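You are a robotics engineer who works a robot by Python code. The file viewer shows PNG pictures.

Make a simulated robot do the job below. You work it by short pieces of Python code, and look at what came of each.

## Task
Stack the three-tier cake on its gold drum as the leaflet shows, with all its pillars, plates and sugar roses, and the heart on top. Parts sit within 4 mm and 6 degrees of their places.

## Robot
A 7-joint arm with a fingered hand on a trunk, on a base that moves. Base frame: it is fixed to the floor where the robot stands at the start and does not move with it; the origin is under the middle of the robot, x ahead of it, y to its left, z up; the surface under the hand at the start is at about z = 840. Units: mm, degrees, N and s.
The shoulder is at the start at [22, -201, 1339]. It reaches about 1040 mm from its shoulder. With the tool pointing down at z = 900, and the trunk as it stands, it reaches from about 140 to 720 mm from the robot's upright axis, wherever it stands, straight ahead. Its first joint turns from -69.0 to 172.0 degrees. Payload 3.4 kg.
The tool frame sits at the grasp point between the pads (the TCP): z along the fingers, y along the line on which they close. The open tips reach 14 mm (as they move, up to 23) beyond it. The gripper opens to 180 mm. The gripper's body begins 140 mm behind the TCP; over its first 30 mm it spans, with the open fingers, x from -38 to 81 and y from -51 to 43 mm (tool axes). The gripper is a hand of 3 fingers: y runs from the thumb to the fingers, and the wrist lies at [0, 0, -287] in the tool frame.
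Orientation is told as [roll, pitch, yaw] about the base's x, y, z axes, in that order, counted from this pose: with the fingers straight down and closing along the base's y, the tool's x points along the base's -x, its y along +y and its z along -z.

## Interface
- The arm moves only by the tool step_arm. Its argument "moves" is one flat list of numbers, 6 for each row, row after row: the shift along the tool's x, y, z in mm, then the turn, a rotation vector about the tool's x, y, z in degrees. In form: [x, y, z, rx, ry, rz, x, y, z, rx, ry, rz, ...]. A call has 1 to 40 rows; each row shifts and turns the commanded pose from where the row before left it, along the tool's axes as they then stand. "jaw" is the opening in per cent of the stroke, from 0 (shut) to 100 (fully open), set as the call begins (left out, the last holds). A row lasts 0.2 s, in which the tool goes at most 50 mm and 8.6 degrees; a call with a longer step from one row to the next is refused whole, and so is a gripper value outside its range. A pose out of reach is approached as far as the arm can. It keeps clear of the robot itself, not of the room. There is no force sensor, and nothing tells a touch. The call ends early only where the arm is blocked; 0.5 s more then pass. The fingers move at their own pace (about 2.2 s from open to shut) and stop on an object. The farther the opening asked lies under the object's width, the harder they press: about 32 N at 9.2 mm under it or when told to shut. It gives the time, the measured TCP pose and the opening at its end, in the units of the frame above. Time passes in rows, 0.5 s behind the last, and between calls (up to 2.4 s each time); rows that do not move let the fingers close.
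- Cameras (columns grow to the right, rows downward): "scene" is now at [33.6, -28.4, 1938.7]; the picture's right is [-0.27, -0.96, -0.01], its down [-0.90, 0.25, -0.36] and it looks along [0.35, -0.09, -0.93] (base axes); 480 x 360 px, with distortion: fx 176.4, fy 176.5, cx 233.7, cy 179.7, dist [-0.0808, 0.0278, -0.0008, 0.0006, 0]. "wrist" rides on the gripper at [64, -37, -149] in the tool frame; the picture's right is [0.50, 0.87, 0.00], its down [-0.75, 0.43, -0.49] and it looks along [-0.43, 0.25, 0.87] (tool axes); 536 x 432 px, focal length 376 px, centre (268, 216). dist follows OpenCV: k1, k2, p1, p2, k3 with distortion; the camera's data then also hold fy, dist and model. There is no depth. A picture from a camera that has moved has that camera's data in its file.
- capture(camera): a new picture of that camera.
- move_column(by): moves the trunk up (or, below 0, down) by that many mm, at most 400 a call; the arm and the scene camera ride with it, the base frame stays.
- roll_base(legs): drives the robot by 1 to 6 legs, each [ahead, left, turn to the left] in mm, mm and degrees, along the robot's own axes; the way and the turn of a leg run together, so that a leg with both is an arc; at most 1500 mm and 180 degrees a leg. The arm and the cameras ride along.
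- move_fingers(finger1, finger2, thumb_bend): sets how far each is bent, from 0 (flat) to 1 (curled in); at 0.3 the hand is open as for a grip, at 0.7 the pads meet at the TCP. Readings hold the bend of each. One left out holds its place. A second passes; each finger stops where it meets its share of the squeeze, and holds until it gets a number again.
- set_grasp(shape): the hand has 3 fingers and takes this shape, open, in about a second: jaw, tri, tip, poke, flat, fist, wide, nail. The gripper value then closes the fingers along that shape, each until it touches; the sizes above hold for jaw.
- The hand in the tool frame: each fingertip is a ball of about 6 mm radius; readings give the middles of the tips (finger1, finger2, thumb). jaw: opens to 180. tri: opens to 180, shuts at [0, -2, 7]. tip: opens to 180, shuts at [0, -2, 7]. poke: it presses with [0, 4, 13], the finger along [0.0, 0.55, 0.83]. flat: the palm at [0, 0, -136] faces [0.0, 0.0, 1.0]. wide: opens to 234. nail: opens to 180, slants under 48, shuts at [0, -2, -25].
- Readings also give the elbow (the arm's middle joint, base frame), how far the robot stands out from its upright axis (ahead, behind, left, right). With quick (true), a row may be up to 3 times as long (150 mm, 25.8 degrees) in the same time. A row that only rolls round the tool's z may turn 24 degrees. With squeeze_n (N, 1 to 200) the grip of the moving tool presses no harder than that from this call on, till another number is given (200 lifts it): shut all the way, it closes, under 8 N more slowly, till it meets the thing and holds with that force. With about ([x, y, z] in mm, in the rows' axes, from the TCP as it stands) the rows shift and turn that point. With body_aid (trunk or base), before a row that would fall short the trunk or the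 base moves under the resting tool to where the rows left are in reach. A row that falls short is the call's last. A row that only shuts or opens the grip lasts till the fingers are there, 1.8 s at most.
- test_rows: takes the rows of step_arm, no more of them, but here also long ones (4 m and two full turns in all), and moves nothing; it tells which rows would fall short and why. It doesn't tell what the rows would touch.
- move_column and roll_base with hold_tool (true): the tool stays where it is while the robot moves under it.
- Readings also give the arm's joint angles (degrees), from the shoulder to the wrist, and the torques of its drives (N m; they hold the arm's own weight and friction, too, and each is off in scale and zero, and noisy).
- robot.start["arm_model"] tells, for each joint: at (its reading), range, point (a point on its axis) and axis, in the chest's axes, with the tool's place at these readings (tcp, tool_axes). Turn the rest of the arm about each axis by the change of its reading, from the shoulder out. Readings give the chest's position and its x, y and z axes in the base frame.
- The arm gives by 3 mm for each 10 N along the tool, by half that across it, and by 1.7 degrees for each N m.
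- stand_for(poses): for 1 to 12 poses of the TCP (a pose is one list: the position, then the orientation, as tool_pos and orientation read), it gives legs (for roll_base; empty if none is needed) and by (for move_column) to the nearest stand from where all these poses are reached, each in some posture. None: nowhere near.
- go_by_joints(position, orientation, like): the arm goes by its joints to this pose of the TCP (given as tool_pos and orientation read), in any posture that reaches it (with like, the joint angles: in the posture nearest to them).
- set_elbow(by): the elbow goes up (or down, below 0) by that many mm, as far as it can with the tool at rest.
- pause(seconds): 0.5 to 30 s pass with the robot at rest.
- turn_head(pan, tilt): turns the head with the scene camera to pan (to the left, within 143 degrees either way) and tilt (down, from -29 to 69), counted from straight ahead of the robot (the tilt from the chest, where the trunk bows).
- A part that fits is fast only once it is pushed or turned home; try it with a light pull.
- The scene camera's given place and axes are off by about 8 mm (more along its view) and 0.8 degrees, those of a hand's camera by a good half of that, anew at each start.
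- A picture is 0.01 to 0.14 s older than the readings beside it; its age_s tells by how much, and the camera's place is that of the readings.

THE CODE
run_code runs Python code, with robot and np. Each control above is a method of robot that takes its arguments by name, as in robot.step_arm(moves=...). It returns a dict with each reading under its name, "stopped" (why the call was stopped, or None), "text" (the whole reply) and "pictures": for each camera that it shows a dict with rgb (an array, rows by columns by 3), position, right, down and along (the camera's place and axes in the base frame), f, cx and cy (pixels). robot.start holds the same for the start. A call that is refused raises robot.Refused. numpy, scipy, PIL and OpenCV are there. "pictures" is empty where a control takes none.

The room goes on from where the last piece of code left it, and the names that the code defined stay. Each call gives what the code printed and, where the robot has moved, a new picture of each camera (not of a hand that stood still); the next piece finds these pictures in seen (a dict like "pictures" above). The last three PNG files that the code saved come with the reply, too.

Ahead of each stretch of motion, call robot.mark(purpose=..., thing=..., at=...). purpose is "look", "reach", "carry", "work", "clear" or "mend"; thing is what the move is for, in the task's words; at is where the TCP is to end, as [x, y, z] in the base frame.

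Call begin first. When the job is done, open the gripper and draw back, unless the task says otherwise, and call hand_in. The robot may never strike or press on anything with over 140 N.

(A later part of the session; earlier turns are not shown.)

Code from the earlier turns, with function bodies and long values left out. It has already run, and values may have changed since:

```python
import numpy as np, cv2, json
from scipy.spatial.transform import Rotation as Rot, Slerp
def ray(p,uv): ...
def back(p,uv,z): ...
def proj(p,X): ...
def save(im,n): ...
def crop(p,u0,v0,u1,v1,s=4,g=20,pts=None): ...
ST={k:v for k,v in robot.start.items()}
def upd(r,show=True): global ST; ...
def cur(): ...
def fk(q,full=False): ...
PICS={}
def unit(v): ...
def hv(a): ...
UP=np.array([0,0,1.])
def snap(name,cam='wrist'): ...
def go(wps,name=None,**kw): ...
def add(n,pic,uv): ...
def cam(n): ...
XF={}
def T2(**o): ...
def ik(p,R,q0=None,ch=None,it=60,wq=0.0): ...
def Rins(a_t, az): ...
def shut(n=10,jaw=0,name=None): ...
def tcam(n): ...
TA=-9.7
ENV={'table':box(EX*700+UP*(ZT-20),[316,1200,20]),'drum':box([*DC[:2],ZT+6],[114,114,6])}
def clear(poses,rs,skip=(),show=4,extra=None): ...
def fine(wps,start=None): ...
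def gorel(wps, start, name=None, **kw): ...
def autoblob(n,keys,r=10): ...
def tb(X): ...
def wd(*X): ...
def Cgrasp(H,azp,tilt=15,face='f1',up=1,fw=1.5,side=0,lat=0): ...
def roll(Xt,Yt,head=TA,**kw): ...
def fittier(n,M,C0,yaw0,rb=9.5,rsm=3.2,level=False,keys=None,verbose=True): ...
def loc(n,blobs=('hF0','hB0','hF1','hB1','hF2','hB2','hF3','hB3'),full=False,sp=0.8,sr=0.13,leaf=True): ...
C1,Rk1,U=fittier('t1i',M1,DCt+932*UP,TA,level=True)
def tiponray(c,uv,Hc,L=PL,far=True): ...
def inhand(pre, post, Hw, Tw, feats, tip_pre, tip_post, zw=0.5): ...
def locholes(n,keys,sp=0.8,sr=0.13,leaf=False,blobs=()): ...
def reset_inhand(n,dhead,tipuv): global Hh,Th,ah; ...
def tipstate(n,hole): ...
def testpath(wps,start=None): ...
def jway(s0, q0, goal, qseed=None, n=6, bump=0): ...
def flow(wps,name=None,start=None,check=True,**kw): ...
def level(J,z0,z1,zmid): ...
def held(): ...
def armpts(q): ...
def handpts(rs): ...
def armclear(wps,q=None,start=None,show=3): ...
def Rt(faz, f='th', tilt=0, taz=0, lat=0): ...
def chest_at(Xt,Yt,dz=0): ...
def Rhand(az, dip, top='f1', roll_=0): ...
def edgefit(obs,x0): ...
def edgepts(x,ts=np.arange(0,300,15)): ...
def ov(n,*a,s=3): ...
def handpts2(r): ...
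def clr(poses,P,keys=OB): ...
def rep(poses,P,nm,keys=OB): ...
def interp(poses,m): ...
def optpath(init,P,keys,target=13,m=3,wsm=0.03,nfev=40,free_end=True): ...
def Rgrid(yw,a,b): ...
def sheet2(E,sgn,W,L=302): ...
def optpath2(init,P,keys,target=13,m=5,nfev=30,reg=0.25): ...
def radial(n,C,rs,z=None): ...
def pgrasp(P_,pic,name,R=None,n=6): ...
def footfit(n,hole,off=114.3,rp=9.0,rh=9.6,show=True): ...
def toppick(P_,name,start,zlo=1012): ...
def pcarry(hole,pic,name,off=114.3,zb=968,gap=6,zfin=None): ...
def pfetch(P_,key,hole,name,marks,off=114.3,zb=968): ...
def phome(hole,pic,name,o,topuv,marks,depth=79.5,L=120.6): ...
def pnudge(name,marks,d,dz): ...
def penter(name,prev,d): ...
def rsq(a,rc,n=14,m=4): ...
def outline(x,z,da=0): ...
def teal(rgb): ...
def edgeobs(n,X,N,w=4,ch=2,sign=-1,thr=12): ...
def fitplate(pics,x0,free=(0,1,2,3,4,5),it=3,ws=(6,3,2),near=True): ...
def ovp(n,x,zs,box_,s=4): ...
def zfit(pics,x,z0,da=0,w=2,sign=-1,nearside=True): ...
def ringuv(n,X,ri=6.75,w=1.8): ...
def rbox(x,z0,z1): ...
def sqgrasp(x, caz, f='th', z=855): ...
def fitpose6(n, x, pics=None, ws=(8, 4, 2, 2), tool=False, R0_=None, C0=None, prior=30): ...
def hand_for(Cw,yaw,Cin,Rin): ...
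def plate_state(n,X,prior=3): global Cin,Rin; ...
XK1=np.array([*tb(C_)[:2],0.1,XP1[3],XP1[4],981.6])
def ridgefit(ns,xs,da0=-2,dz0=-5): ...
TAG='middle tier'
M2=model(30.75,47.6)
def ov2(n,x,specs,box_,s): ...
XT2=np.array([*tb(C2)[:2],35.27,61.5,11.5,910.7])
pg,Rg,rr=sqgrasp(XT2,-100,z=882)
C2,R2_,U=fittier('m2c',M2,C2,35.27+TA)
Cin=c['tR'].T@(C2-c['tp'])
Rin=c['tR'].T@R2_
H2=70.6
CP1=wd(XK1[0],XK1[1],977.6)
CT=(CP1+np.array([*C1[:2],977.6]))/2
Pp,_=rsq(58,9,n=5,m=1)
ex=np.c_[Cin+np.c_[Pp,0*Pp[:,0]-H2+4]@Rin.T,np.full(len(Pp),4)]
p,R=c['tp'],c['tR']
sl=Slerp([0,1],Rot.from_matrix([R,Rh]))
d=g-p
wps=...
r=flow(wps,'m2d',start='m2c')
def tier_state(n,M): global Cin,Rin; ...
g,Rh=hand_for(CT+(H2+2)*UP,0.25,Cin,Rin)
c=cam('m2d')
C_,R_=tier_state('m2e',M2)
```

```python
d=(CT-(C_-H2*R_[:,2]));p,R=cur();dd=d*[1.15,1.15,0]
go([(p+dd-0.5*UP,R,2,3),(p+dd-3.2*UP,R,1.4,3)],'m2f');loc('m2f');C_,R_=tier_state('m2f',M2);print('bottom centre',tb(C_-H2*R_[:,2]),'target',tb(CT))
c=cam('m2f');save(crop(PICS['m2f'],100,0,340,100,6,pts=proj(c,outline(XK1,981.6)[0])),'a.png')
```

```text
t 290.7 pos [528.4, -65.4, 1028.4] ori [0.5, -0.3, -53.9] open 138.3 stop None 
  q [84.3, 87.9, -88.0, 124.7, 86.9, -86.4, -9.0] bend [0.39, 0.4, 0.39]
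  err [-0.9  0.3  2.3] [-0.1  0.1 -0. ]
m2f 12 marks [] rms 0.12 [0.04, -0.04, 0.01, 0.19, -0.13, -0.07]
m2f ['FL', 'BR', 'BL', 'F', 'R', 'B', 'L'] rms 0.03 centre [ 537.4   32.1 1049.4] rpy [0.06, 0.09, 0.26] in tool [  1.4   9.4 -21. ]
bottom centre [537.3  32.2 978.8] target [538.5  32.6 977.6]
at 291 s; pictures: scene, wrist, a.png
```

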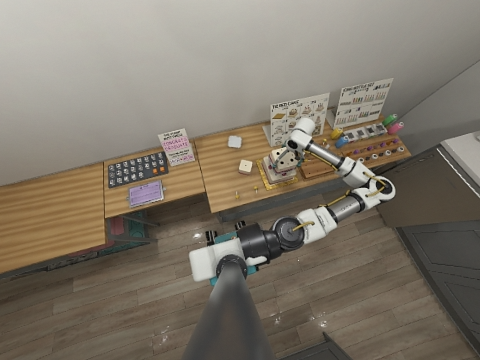

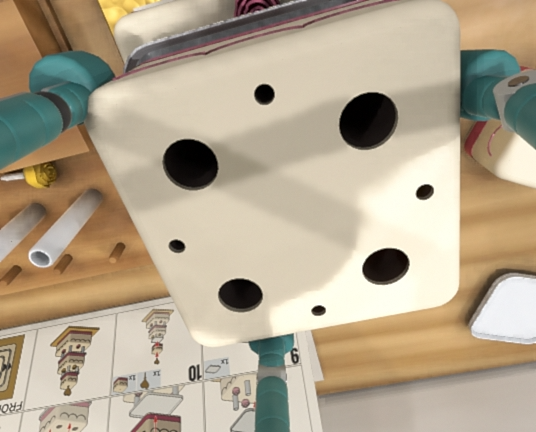

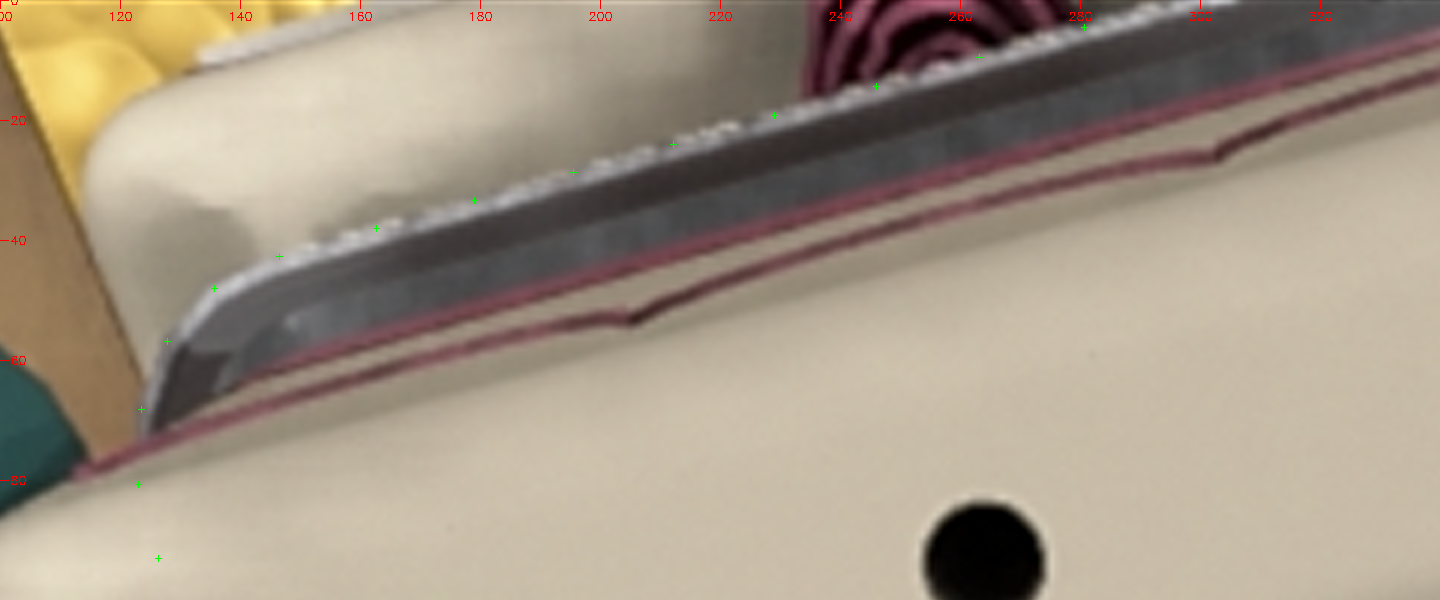

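```python
p,R=cur();robot.mark(purpose='clear',thing=TAG,at=(p+75*UP).round(1).tolist())
go([(p+1.2*UP,R,2,1),(p+2*UP,R,2,1),(p+2.5*UP,R,2,1),(p+4*UP,R,2,1),(p+75*UP,R,20,3)],'m2g',jaw=69);loc('m2g')
C2,R2_,U=fittier('m2g',M2,C_,0.26+TA,level=True)
C2b,_,_=fittier('m2g',M2,C_,0.26+TA,level=False)
```

```text
t 292.9 pos [529.1, -64.3, 1101.6] ori [0.6, -0.3, -53.9] open 160.8 stop None 
  q [89.0, 87.5, -80.7, 124.5, 94.0, -96.1, -8.7] bend [0.34, 0.34, 0.35]
  err [ 0.7  1.1 -1.8] [ 0.1 -0.1  0. ]
m2g 39 marks ['hB0'] rms 0.16 [0.08, 0.08, 0.02, -0.63, 0.19, -0.43]
m2g ['FL', 'FR', 'BR', 'BL', 'F', 'R', 'B', 'L'] rms 0.03 centre [ 537.7   32.1 1050.3] rpy [0.0, 0.0, 0.24] in tool [ 0.2  8.2 51. ]
m2g ['FL', 'FR', 'BR', 'BL', 'F', 'R', 'B', 'L'] rms 0.03 centre [ 537.7   32.1 1050.3] rpy [0.04, 0.08, 0.24] in tool [ 0.2  8.2 50.9]
at 293 s; pictures: scene, wrist
```

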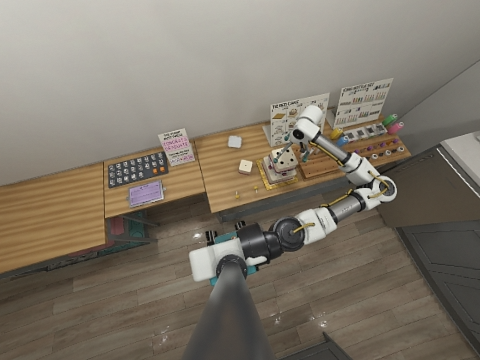

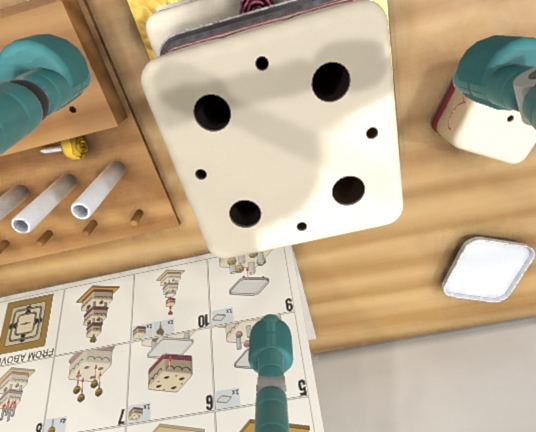

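```python
C2[2]=1049.9;HB={k:C2+R2_@[*m,0] for k,m in M2.items()}
for k in HB: XF['B'+k]=HB[k]
ENV['tierM']=rbox([*tb(C2)[:2],0.24,61.5,11.5],978,1049.9)
Y1H,Y1T=wd(458.8,211.8,853),wd(422,212,842);Y2H,Y2T=wd(434.9,343.1,853),wd(473,340,842)
c=cam('p4j');print(tb(back(c,np.array([151.,15]),853)));c=cam('p4g');print(tb(back(c,np.array([127.,35]),853)),tb(back(c,np.array([86.,2]),843.5)))
def azof(H,T): return np.degrees(np.arctan2(T[1]-H[1],T[0]-H[0]))
ahT=unit(np.array([0,0.94,0.34]))
for b in ((-120,400),(-120,280)):
    ch=chest_at(*b);print(b)
    for nm,(H_,T_),sd in (('Y2',(Y2H,Y2T),[50,50,-60,100,60,-70,40]),('Y1',(Y1H,Y1T),[60,30,-60,70,70,-100,-130])):
        g_=Cgrasp(H_,azof(H_,T_),15,'th');q,e=ik(*g_,sd,ch,it=200);print('  ',nm,q.round(),round(e))
    for k in 'BL':
        for az in (-30,-15,0,15):
            Ri=Rins(ahT,az+TA);pi_=HB[k]+38*UP-8*Ri[:,2];q,e=ik(pi_,Ri,[15,50,-57,118,-38,-61,-100],ch,it=200);print('  ',k,az,q.round(),round(e),tb(ch[1]@fk(q,True)[3][3]+ch[0]).round())
```

```text
[457.5 209.5 853. ]
[459.8 211.8 853. ] [427.3 222.8 843.5]
(-120, 400)
   Y2 [ 47.  29. -73. 108.  38. -91.  75.] 0
   Y1 [  57.   28.  -64.   76.   70. -102. -137.] 0
   B -30 [  30.   43.  -45.  109.  -17.  -80. -103.] 0 [  69.  -42. 1096.]
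   B -15 [  27.   56.  -46.  114.  -10.  -61. -102.] 0 [  25. -105. 1145.]
   B 0 [  26.   68.  -47.  112.   -6.  -37. -100.] 0 [  -8. -145. 1202.]
   B 15 [  30.   75.  -53.  104.   -5.  -12. -100.] 0 [ -20. -161. 1243.]
   L -30 [  27.   40.  -46.  117.  -22.  -88. -104.] 0 [  58.  -26. 1074.]
   L -15 [  23.   54.  -46.  123.  -15.  -70. -101.] 0 [  14.  -96. 1127.]
   L 0 [ 20.  68. -46. 122. -11. -46. -97.] 0 [ -23. -146. 1196.]
   L 15 [ 19.  77. -46. 115. -13. -20. -93.] 0 [ -42. -166. 1246.]
(-120, 280)
   Y2 [ 50.  13. -77.  98.  36. -94.  80.] 0
   Y1 [  59.   16.  -67.   72.   69. -102. -129.] 0
   B -30 [  34.   27.  -50.  106.  -26.  -90. -106.] 0 [ 112.  -71. 1058.]
   B -15 [  31.   40.  -50.  114.  -17.  -75. -107.] 0 [  77. -144. 1084.]
   B 0 [  30.   53.  -51.  117.   -8.  -55. -107.] 0 [  44. -209. 1134.]
   B 15 [  33.   64.  -55.  114.   -1.  -31. -109.] 0 [  22. -250. 1190.]
   L -30 [  31.   23.  -53.  111.  -32.  -97. -108.] 0 [ 102.  -43. 1038.]
   L -15 [  28.   35.  -53.  121.  -23.  -83. -109.] 0 [  69. -120. 1060.]
   L 0 [  27.   50.  -52.  125.  -14.  -64. -108.] 0 [  37. -194. 1110.]
   L 15 [  28.   62.  -54.  123.   -7.  -41. -108.] 0 [  11. -246. 1173.]
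at 293 s; pictures: none, as the robot has not moved
```

```python
TAG='yellow sugar rose';G=Cgrasp(Y2H,azof(Y2H,Y2T),15,'th',up=1.3,fw=1)
robot.mark(purpose='reach',thing=TAG,at=G[0].round(1).tolist())
roll(-120,370)
p,R=cur();pre=G[0]-45*G[1][:,2];print(tb(p),tb(pre));sl=Slerp([0,1],Rot.from_matrix([R,G[1]]))
wps=[(wd(350,100,1040),sl(0.4).as_matrix(),48,8),(wd(400,280,955),sl(0.9).as_matrix(),45,8),(pre,G[1],25,5)]
clear(fine(wps),60,show=4);armclear(wps)
r=flow(wps,'y2f',jaw=15)
if r:
    c=cam('y2f');save(crop(PICS['y2f'],170,60,370,260,4.5,g=10,pts=[proj(c,Y2H),proj(c,Y2T)]),'a.png')
```

```text
leg [-237.9, -109.3, 0.1]
t 295.4 pos [281.8, -127.5, 1101.3] ori [0.5, -0.2, -53.5] open 160.8 stop None 
  q [89.0, 87.4, -80.7, 124.3, 94.0, -96.2, -8.8] bend [0.34, 0.34, 0.35]
  base [-119.2  374.9    0. ] -9.6 [-52.9, 382.3, 1343.1]
[ 299.3  -78.2 1101.3] [422.4 344.1 904.8]
  clear [(40.5, 'table', 'thball', 61), (55.0, 'Y2', 'thball', 61), (55.4, 'tierM', 'f2mid', 30), (65.2, 'plateK', 'f2ball', 33)] of 62
  arm [(194.9, 'tierM', 5, 14), (216.6, 'Y2', 5, 25), (235.0, 'table', 5, 25)] q [ 69.  31. -95. 114.  52. -84.  92.] ikerr 0.0
t 298.9 pos [472.9, 269.2, 906.9] ori [15.1, 0.0, -104.4] open 34.8 stop None 
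  q [68.6, 30.8, -93.8, 114.9, 51.4, -85.3, 92.1] bend [0.62, 0.62, 0.62]
  rows 13 err [-1.4  1.2  2.1] [-0.  -0.1 -0. ] elbow [224.5, -32.7, 1213.1]
at 299 s; pictures: scene, wrist, a.png
```

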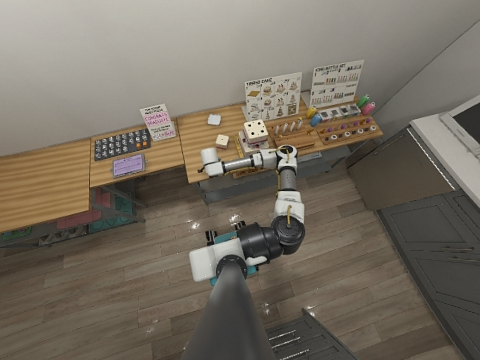

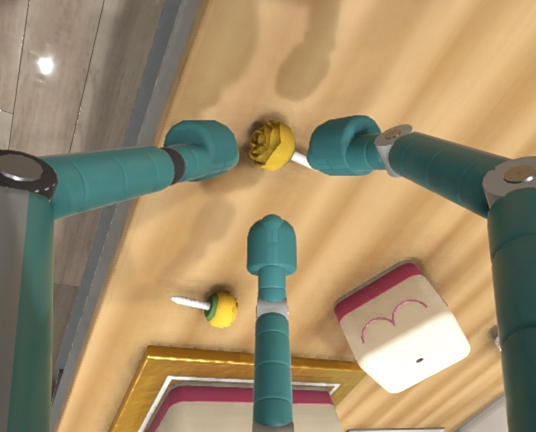

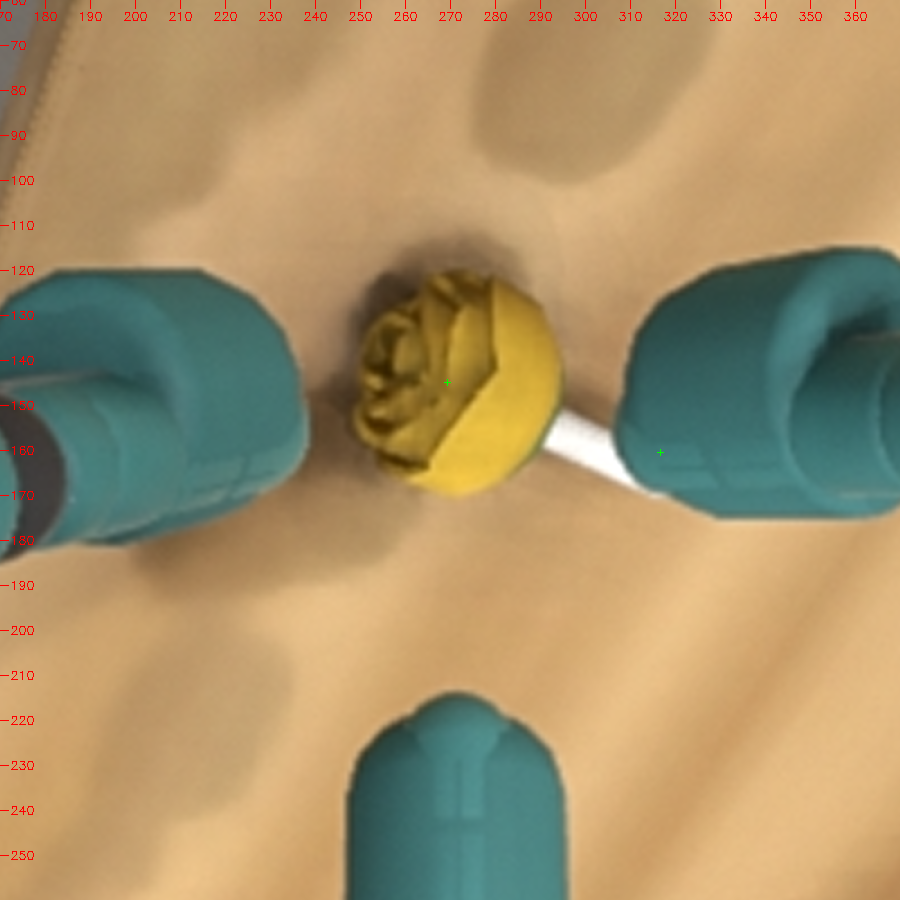

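```python
autoblob('y2f',['c0'],r=7);loc('y2f',blobs=(),leaf=False);c=cam('y2f')
Y2H=back(c,np.array([272.2,144.8]),853);S_=back(c,np.array([305.,162.7]),844.5);a=unit((S_-Y2H)*[1,1,0]);Y2T=Y2H+36.5*a-11.6*UP;print(tb(Y2H),azof(Y2H,Y2T)-TA,proj(c,Y2T))
Y1H=back(c,np.array([221.7,309.]),853);Y1T=back(c,np.array([171.,298.5]),841.5);print(tb(Y1H),tb(Y1T),np.linalg.norm(Y1H-Y1T))
G=Cgrasp(Y2H,azof(Y2H,Y2T),15,'th',up=1.3,fw=1)
flow([(G[0]-18*G[1][:,2],G[1],16,4),(G[0],G[1],9,3)],'y2g',start='y2f')
autoblob('y2g',['c0'],r=7);loc('y2g',blobs=(),leaf=False);c=cam('y2g');print(tb(c['tp']-G[0]))
save(crop(PICS['y2g'],200,110,360,250,6,g=10,pts=[proj(c,Y2H),proj(c,Y2T)]),'a.png')
```

```text
y2f 1 marks ['c0'] rms 0.01 [0.04, 0.05, -0.01, -0.3, 0.08, -0.66]
[435.7 344.  853. ] -13.011470743498261 [311.5 165.7]
[459.7 211.9 853. ] [424.7 203.3 841.5] 37.80337548330298
t 300.3 pos [487.3, 264.5, 859.9] ori [15.2, 0.0, -112.5] open 35.0 stop None 
  q [65.1, 27.8, -95.0, 107.2, 48.2, -83.2, 97.7] bend [0.62, 0.62, 0.62]
  rows 5 err [ 0.6 -1.5 -1.5] [-0.1 -0.2  0.2] elbow [224.5, -12.8, 1190.9]
y2g 1 marks ['c0'] rms 0.03 [0.0, 0.01, 0.02, 0.12, 0.14, -0.05]
[ 1.  -1.2 -1.5]
at 300 s; pictures: scene, wrist, a.png
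```

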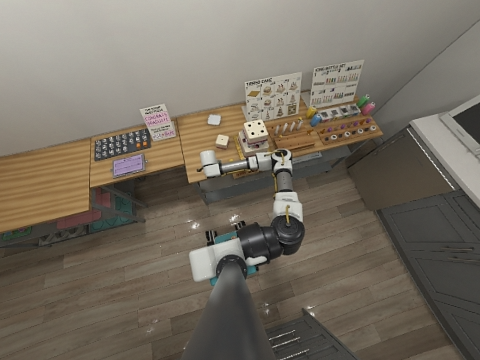

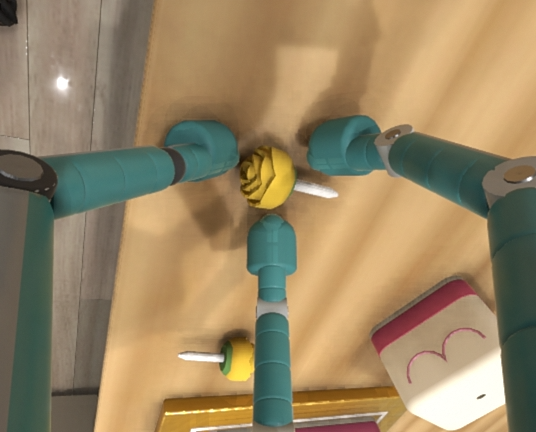

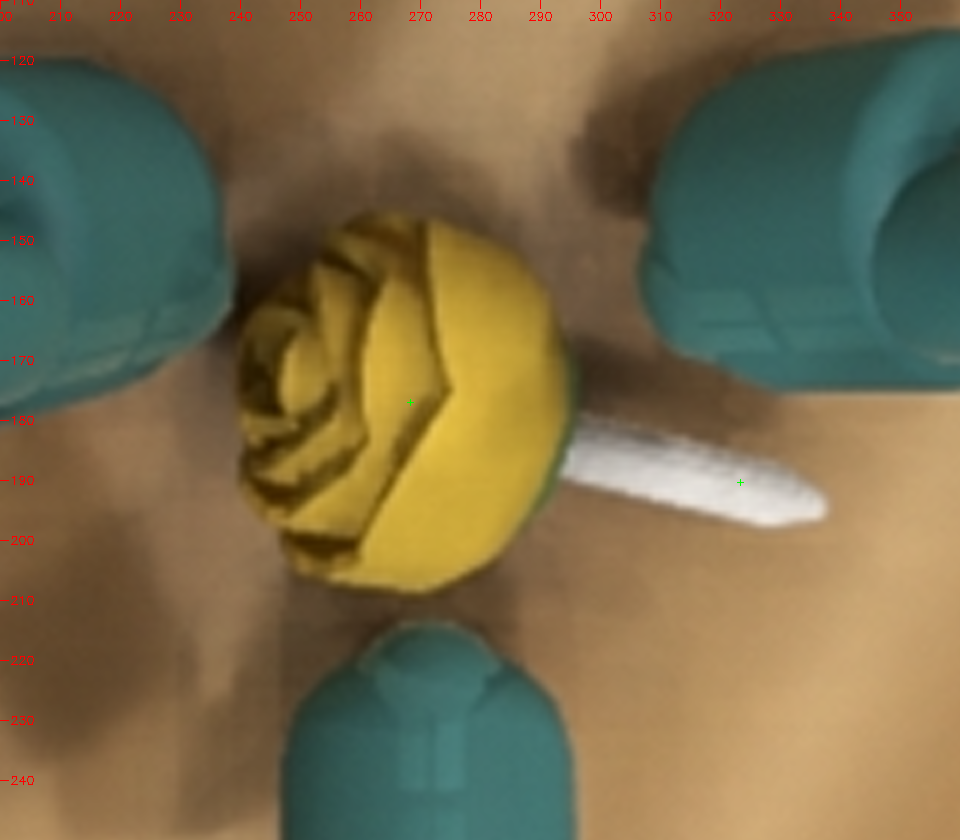

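```python
def stemdir(obs):
    Ns=[unit(np.cross(*ray(cam(n),np.array([u0,u1],float)))) for n,u0,u1 in obs];return unit(np.cross(*Ns))
Hh_,e=T2(y2f=(272.2,144.8),y2g=(268,177.3));print(tb(Hh_),e)
c=cam('y2g')
for far in (True,False): T_=tiponray(c,(337.6,195),Y2H,far=far);print(tb(T_),proj(cam('y2f'),T_),proj(cam('y2f'),Y2H+(T_-Y2H)*0.65))
Y1H,e=T2(y2f=(221.7,309),y2g=(239,359.5));Y1T,e2=T2(y2f=(171,298.5),y2g=(178,355));print(tb(Y1H),e,tb(Y1T),e2)
save(np.hstack([crop(PICS['y2f'],160,280,250,340,8,g=10),crop(PICS['y2g'],170,330,260,390,8,g=10)]),'a.png')
```

```text
[435.3 344.3 854. ] 0.1
[473.9 339.4 850.6] [322.9 169.3] [306.2 161.3]
[449.6 358.7 885.8] [326.9 157.8] [306.  152.9]
[459.1 212.8 853.8] 0.0 [421.5 211.8 849.4] 0.4
at 300 s; pictures: a.png
```

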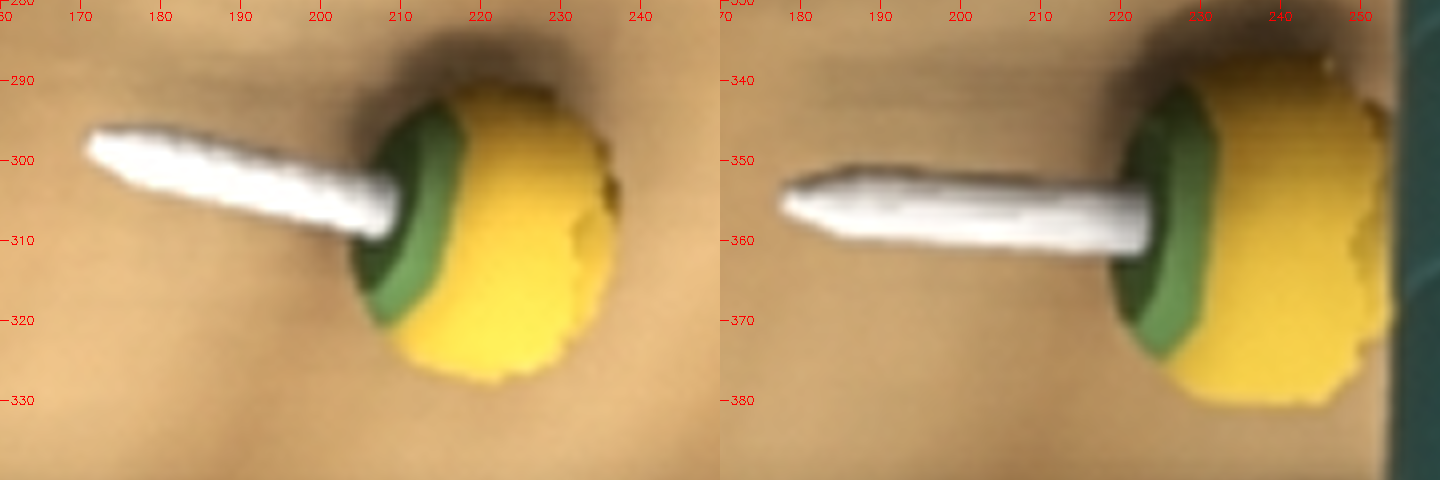

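```python
Y2T=tiponray(c,(337.6,195),Y2H);Y2H=Y2H+0.5*UP
p,R=cur();r=upd(robot.step_arm(moves=list(map(float,R.T@np.array([0,0,1.3])))+[0,0,0]+[0]*6,jaw=0,squeeze_n=6));snap('y2h');print(ST['fingertips'])
save(np.hstack([crop(PICS[n],225,130,345,230,6,g=10) for n in('y2g','y2h')]),'a.png')
```

```text
t 301.4 pos [487.2, 264.9, 859.5] ori [15.3, 0.0, -112.5] open 24.3 stop None 
  q [65.1, 27.7, -95.0, 107.2, 48.0, -83.1, 97.7] bend [0.66, 0.66, 0.64]
[[12.5, 8.4, 6.2], [-13.0, 7.4, 5.6], [-0.3, -17.9, 6.5]]
at 301 s; pictures: scene, wrist, a.png
```

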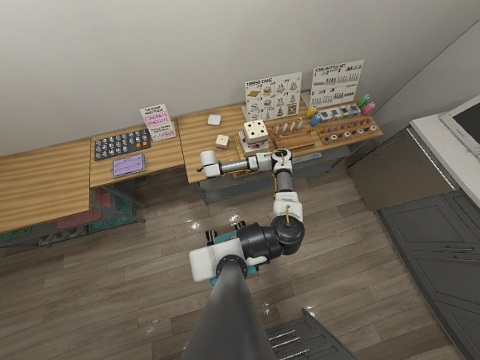

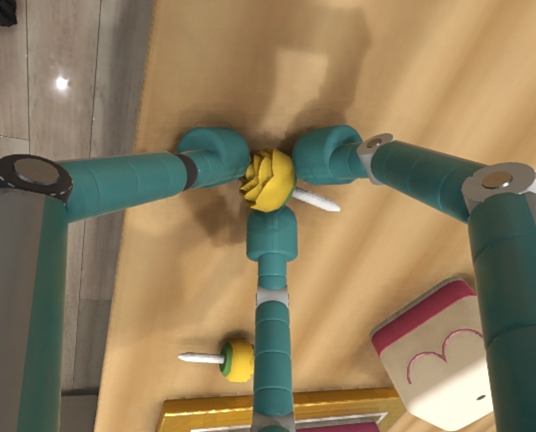

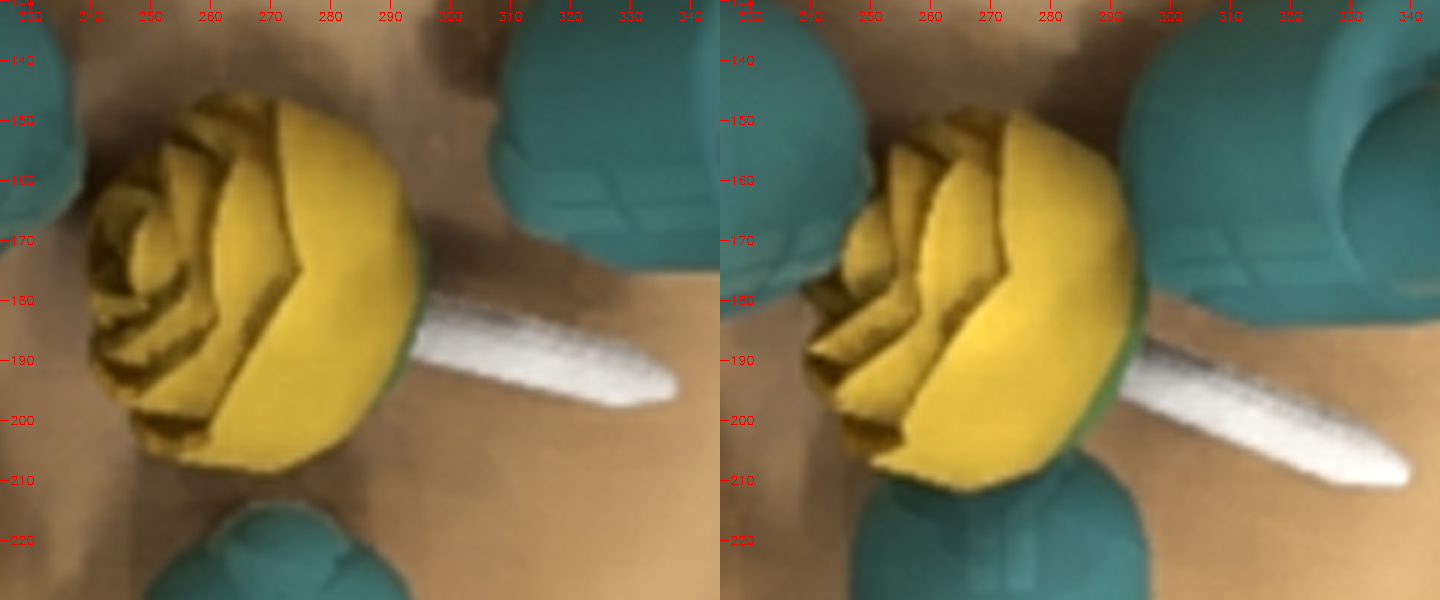

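```python
Hh,Th,ah=inhand('y2g','y2h',Y2H,Y2T,[((274.8,175),(272.5,175),1),((259.5,203),(255.5,202.5),0.7),((271.5,147.3),(273.3,149.5),0.3),((261,184),(257.8,182),1)],(337.4,194.8),(339.7,209))
ENV.pop('Y2');hole=HB['B'];print(np.degrees(np.arctan2(ah[1],ah[0])))
for az in (-20,-10,0):
    Ri=Rins(ah,az+TA);pi_=hole-9*UP-Ri@Th
    o=clear([(pi_,Ri)],17,show=0);q1,e=ik(pi_,Ri,[26,58,-47,114,-10,-57,-100],it=150);print(az,Ri[:,2].round(2),[x[:3] for x in o[:2]],q1.round(),round(e))
```

```text
before [ 1. -2.  6.] [ 5. 34. 19.] (triangulated [ 5.  34.1 18.8] ) after [ 0.1 -1.4  6.1] [ 1.5 36.5 12.5] turn [-10.1  -1.1   3.8] angle to z 80.4 res 0.83
87.87763129965221
-20 [ 0.9 -0.5 -0.2] [(0.3, 'tierM', 'f1prox'), (68.6, 'plateK', 'f1prox')] [ 23.  48. -46. 108. -32. -64. -90.] 0
-10 [ 0.9 -0.3 -0.2] [(0.3, 'tierM', 'f1prox'), (68.6, 'plateK', 'f1prox')] [ 18.  55. -43. 108. -31. -49. -87.] 0
0 [ 1.  -0.2 -0.2] [(0.3, 'tierM', 'f1prox'), (68.6, 'plateK', 'f1prox')] [ 14.  59. -38. 106. -33. -33. -84.] 0
at 301 s; pictures: none, as the robot has not moved
```

```python
def Rins2(az,extra):
    R=Rins(ah,az+TA);return Rot.from_rotvec(np.cross(UP,hv(az+TA))*np.radians(extra)).as_matrix()@R
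Ri=Rins2(-12,5);print(Ri[:,2],Ri@ah);clear([(hole-9*UP-Ri@Th,Ri)],17)
g=hole+20*UP-Ri@Th;p,R=cur();s0=(p+28*UP,R)
J,q1=jway(s0,np.array(ST['joint angles'],float),(g+14*UP,Ri),[20,56,-45,112,-22,-57,-93],n=8)
for x in J: print(tb(x[0]).round(),tb(x[1][:,2]).round(2))
zs=[935,985,1030,1070,1100,1118,1124,g[2]+14]
wps=[(p+10*UP,R,7,4),(s0[0],R,16,4)]+[(np.array([a[0],a[1],z]),b,45,8.3) for (a,b),z in zip(J,zs)]+[(g,Ri,10,4)]
clear(fine(wps)[3:],17,extra=held(),show=5);armclear(wps);testpath(wps)
```

```text
[ 0.9 -0.4 -0.3] [-0.1  0.  -1. ]
  clear [(4.1, 'tierM', 'f1mid', 0), (72.4, 'plateK', 'f1mid', 0), (82.5, 'pBL', 'f2pad', 0), (82.5, 'pFR', 'f1prox', 0)] of 1
  goal q [ 26.  56. -45. 115. -15. -59. -98.] err 0.0
[468. 334. 900.] [ 0.4  0.  -0.9]
[501. 312. 917.] [ 0.5  0.1 -0.9]
[531. 277. 939.] [ 0.6  0.1 -0.8]
[557. 232. 966.] [ 0.7  0.  -0.7]
[575. 181. 998.] [ 0.8 -0.  -0.6]
[ 585.  128. 1034.] [ 0.8 -0.1 -0.5]
[ 588.   77. 1076.] [ 0.9 -0.1 -0.4]
[ 583.   33. 1122.] [ 0.9 -0.2 -0.2]
  clear [(17.5, 'tierM', 'held', 75), (21.8, 'table', 'held', 0), (85.8, 'plateK', 'held', 75), (86.1, 'Y1', 'f2mid', 0), (99.6, 'pBR', 'held', 75)] of 76
  arm [(109.5, 'tierM', 5, 45), (161.6, 'plateK', 5, 45), (174.1, 'pFL', 5, 45)] q [  96.   64. -134.  114.  -16.  -63.  -55.] ikerr 0.1
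['every row is in reach', 'fingertips at the last pose, as now bent (base frame): [[579.0, -80.0, 1099.0], [589.0, -56.0, 1100.0], [591.0, -71.0, 1124.0]]']
at 301 s; pictures: scene, wrist
```

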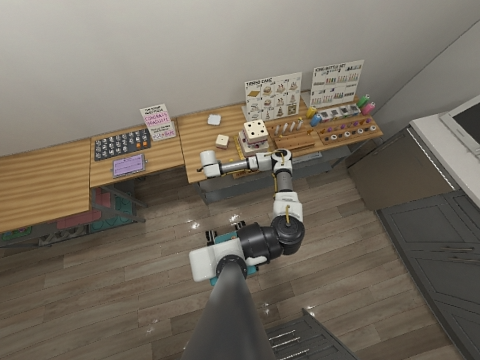

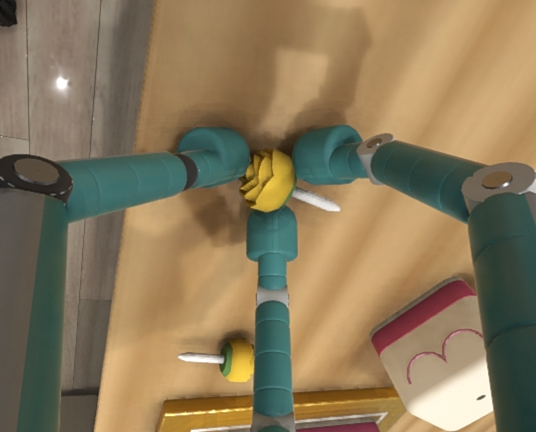

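```python
zs=[920,955,995,1040,1080,1110,1122,g[2]+14]
wps=[(p+10*UP,R,7,4),(s0[0],R,16,4)]+[(np.array([a[0],a[1],z]),b,45,8.3) for (a,b),z in zip(J,zs)]+[(g,Ri,10,4)]
clear(fine(wps)[3:],17,extra=held(),show=3);armclear(wps)
robot.mark(purpose='carry',thing=TAG,at=(hole-9*UP-Ri@Th).round(1).tolist())
r=flow(wps,'y2i')
BK=['B'+k for k in HB]
if r:
    locholes('y2i',BK,leaf=True);c=tipstate('y2i',hole)
    save(np.hstack([crop(PICS['y2h'],225,130,345,250,6,g=10),crop(PICS['y2i'],225,130,385,250,6,g=10,pts=[proj(tcam('y2i'),Th),proj(tcam('y2i'),Hh),proj(c,hole)])]),'a.png')
```

```text
clear [(17.5, 'tierM', 'held', 74), (21.8, 'table', 'held', 0), (85.8, 'plateK', 'held', 74)] of 75
  arm [(109.5, 'tierM', 5, 45), (161.6, 'plateK', 5, 45), (174.1, 'pFL', 5, 45)] q [  98.   63. -136.  114.  -16.  -63.  -54.] ikerr 0.1
t 307.9 pos [581.0, -67.4, 1107.7] ori [-75.1, -2.0, 67.4] open 24.5 stop None 
  q [86.5, 64.6, -121.6, 114.3, -15.7, -63.7, -61.0] bend [0.66, 0.66, 0.64]
  rows 29 err [ 1.2 -1.8 -0.7] [ 0.1  0.3 -0.4] elbow [66.9, -172.2, 1316.0]
y2i 15 marks ['BFL', 'BBL', 'BB', 'BL'] rms 0.20 [0.03, 0.23, -0.11, 0.0, 0.05, 0.47]
tip rel hole: along view 0.77 across -1.77 up 19.72 axis [-0.089, 0.034, -0.995]
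at 308 s; pictures: scene, wrist, a.png
```

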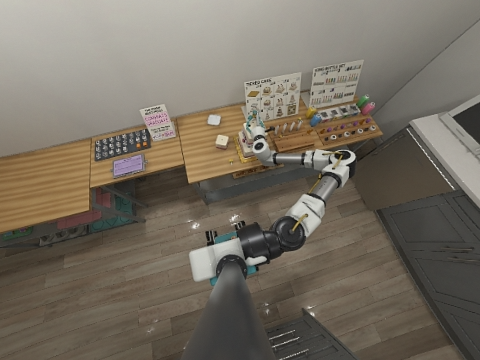

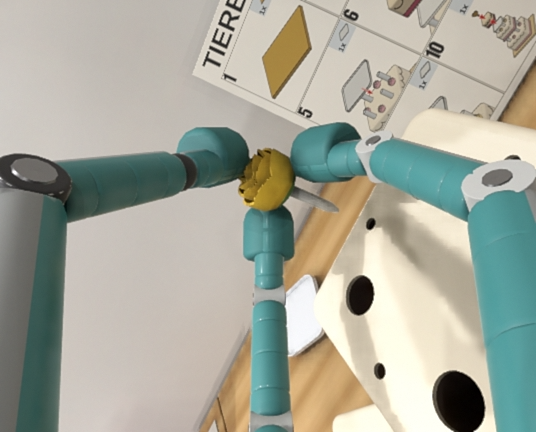

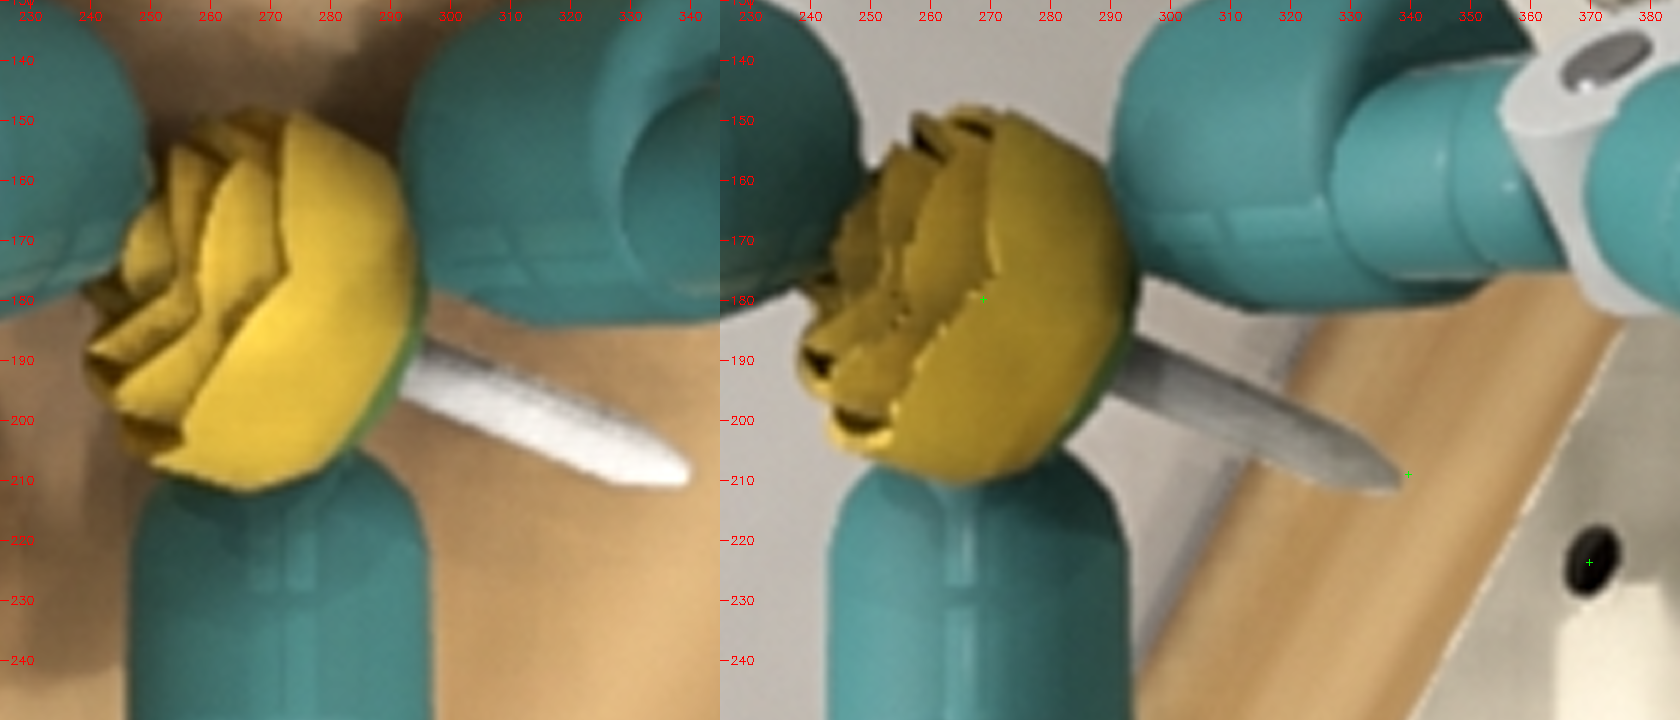

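```python
reset_inhand('y2i',np.array([-1.5,-0.7]),(338.5,210));c=tipstate('y2i',hole)
g=hole+2.5*UP-Ri@Th
gorel([(g,Ri,7,3)],'y2i','y2j')
locholes('y2j',[k for k in BK if k!='BB'],leaf=True);c=tipstate('y2j',hole)
save(crop(PICS['y2j'],280,170,370,240,10,g=10,pts=[proj(tcam('y2j'),Th),proj(c,hole)]),'a.png')
```

```text
head [ 0.  -2.1  6.2] tip [ 1.1 36.  11.7] angle 81.8
tip rel hole: along view 0.33 across -1.12 up 20.47 axis [-0.109, 0.052, -0.993]
t 309.0 pos [581.1, -66.0, 1090.5] ori [-75.6, -1.9, 68.0] open 24.5 stop None 
  q [84.7, 64.3, -121.2, 113.2, -17.9, -63.3, -59.6] bend [0.66, 0.66, 0.64]
  err [0.8 0.2 0.3] [-0.2 -0.2  0.2]
y2j 13 marks ['BFL', 'BL', 'BR'] rms 0.22 [0.08, 0.31, -0.14, 0.01, 0.33, 0.6]
tip rel hole: along view 0.73 across 0.42 up 3.42 axis [-0.104, 0.047, -0.993]
at 309 s; pictures: scene, wrist, a.png
```

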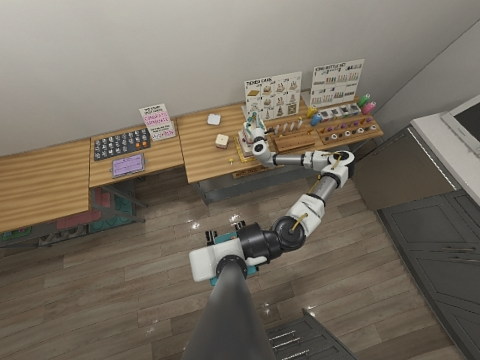

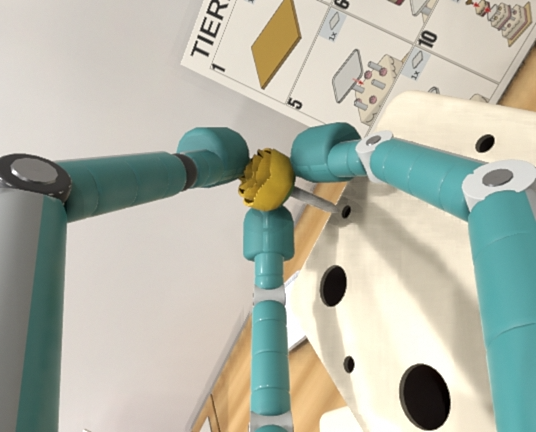

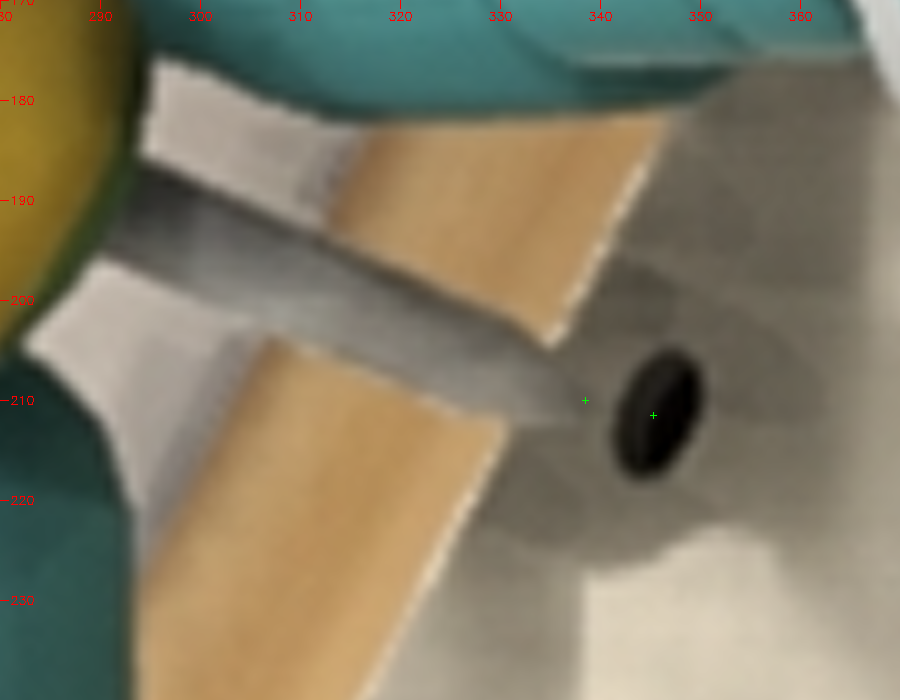

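```python
def tipgoal(c,depth):
    R=c['tR'];a=R@ah;return hole-depth*UP+a*[1,1,0]*depth*0.5-R@Th,R
g,Ri=tipgoal(c,4)
gorel([(g+4*UP,Ri,3,3),(g,Ri,3,3)],'y2j','y2k')
locholes('y2k',[k for k in BK if k!='BB'],leaf=True);c=tipstate('y2k',hole)
save(np.hstack([crop(PICS[n],230,135,360,235,6,g=10,pts=[proj(tcam(n),Th)]) for n in('y2j','y2k')]),'a.png')
```

```text
t 310.2 pos [579.8, -64.9, 1083.0] ori [-75.6, -1.9, 67.9] open 25.0 stop None 
  q [83.9, 64.1, -121.3, 112.7, -18.7, -63.4, -58.8] bend [0.66, 0.66, 0.64]
  err [-0.4  1.1 -0.7] [-0.1 -0.3  0. ]
y2k 14 marks ['BFL', 'BBL', 'BL', 'BR'] rms 0.23 [0.08, 0.33, -0.08, 0.07, -0.7, 1.48]
tip rel hole: along view -0.52 across 0.53 up -3.20 axis [-0.104, 0.047, -0.993]
at 310 s; pictures: scene, wrist, a.png
```

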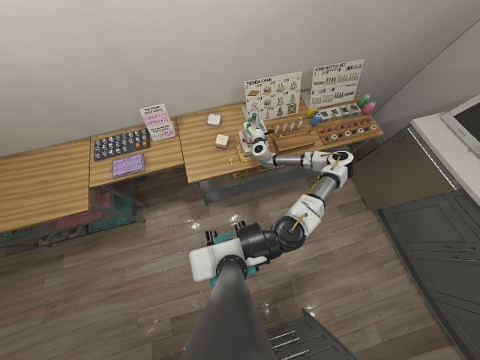

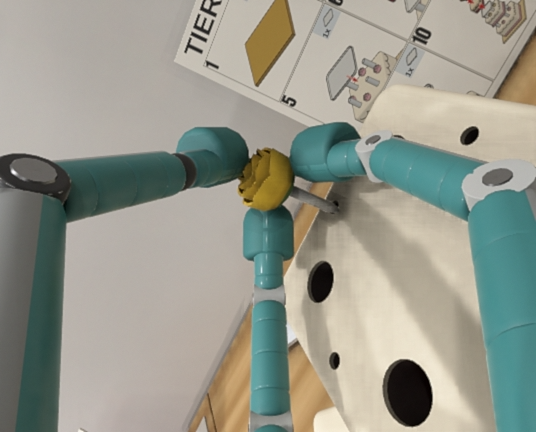

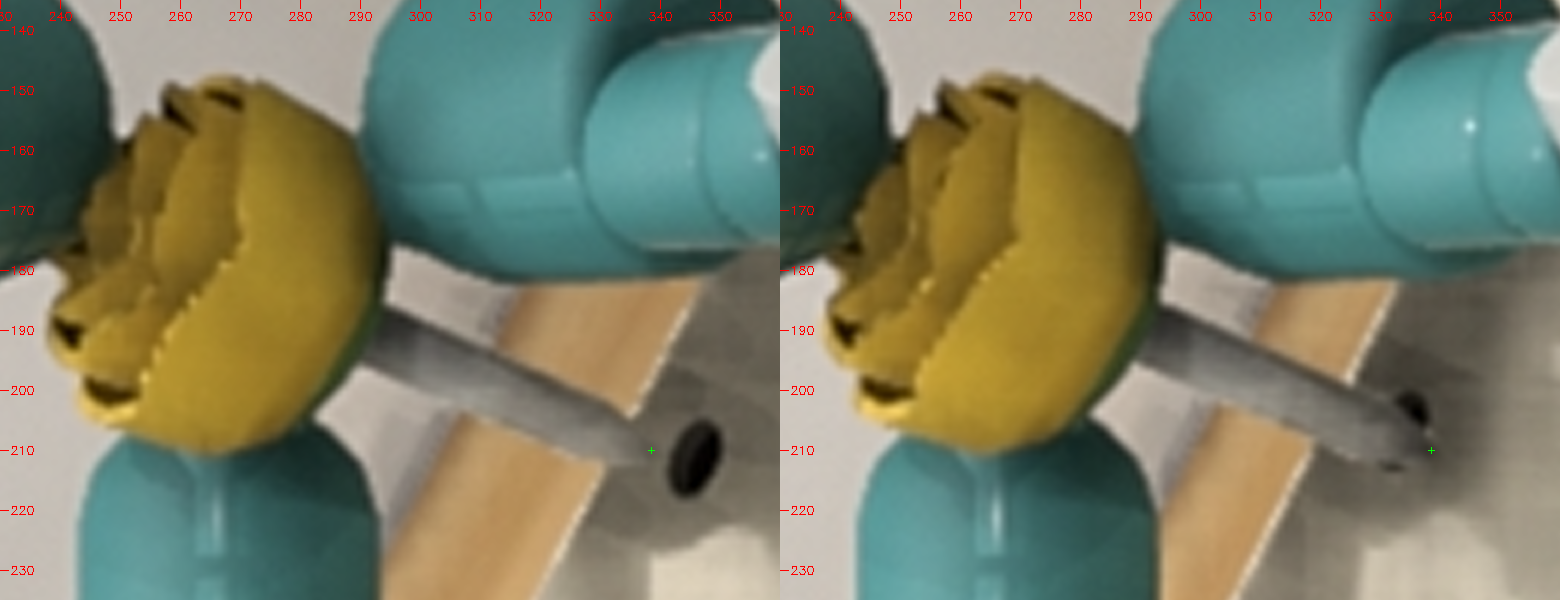

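```python
save(np.hstack([crop(PICS[n],318,192,358,228,20,g=5) for n in('y2j','y2k')]),'a.png')
a_=PICS['y2j']['rgb'][140:215,235:330].astype(np.float32).mean(2);b_=PICS['y2k']['rgb'][140:215,235:330].astype(np.float32).mean(2)
for box_ in ((10,70,5,55),(45,70,58,75)):
    print(cv2.phaseCorrelate(a_[box_[0]:box_[1],box_[2]:box_[3]].copy(),b_[box_[0]:box_[1],box_[2]:box_[3]].copy()))
add('BB','y2k',(333.3,206.7));loc('y2k',blobs=(),leaf=True);c=cam('y2k')
for z in (0.3,1,2,3):
    Tn=back(c,np.array([338.,210.]),hole[2]+z);Tt=c['tR'].T@(Tn-c['tp']);print(z,tb(Tn-hole),Tt,np.linalg.norm(Tt-Hh).round(1))
```

```text
((-0.7545642704484905, -0.2312303595493681), 0.9925073078473409)
((0.04813588067809427, 0.07276048939455215), 0.7513793155882094)
y2k 15 marks ['BFL', 'BBL', 'BB', 'BL', 'BR'] rms 0.22 [0.08, 0.33, -0.07, 0.07, -0.69, 1.5]
0.3 [-4.9 -0.4  0.3] [ 2.7 33.6  6.9] 35.8
1 [-5.8 -0.6  1. ] [ 3.1 33.1  5.9] 35.4
2 [-7.2 -0.9  2. ] [ 3.6 32.4  4.4] 34.8
3 [-8.5 -1.2  3. ] [ 4.1 31.8  3. ] 34.3
at 310 s; pictures: a.png
```

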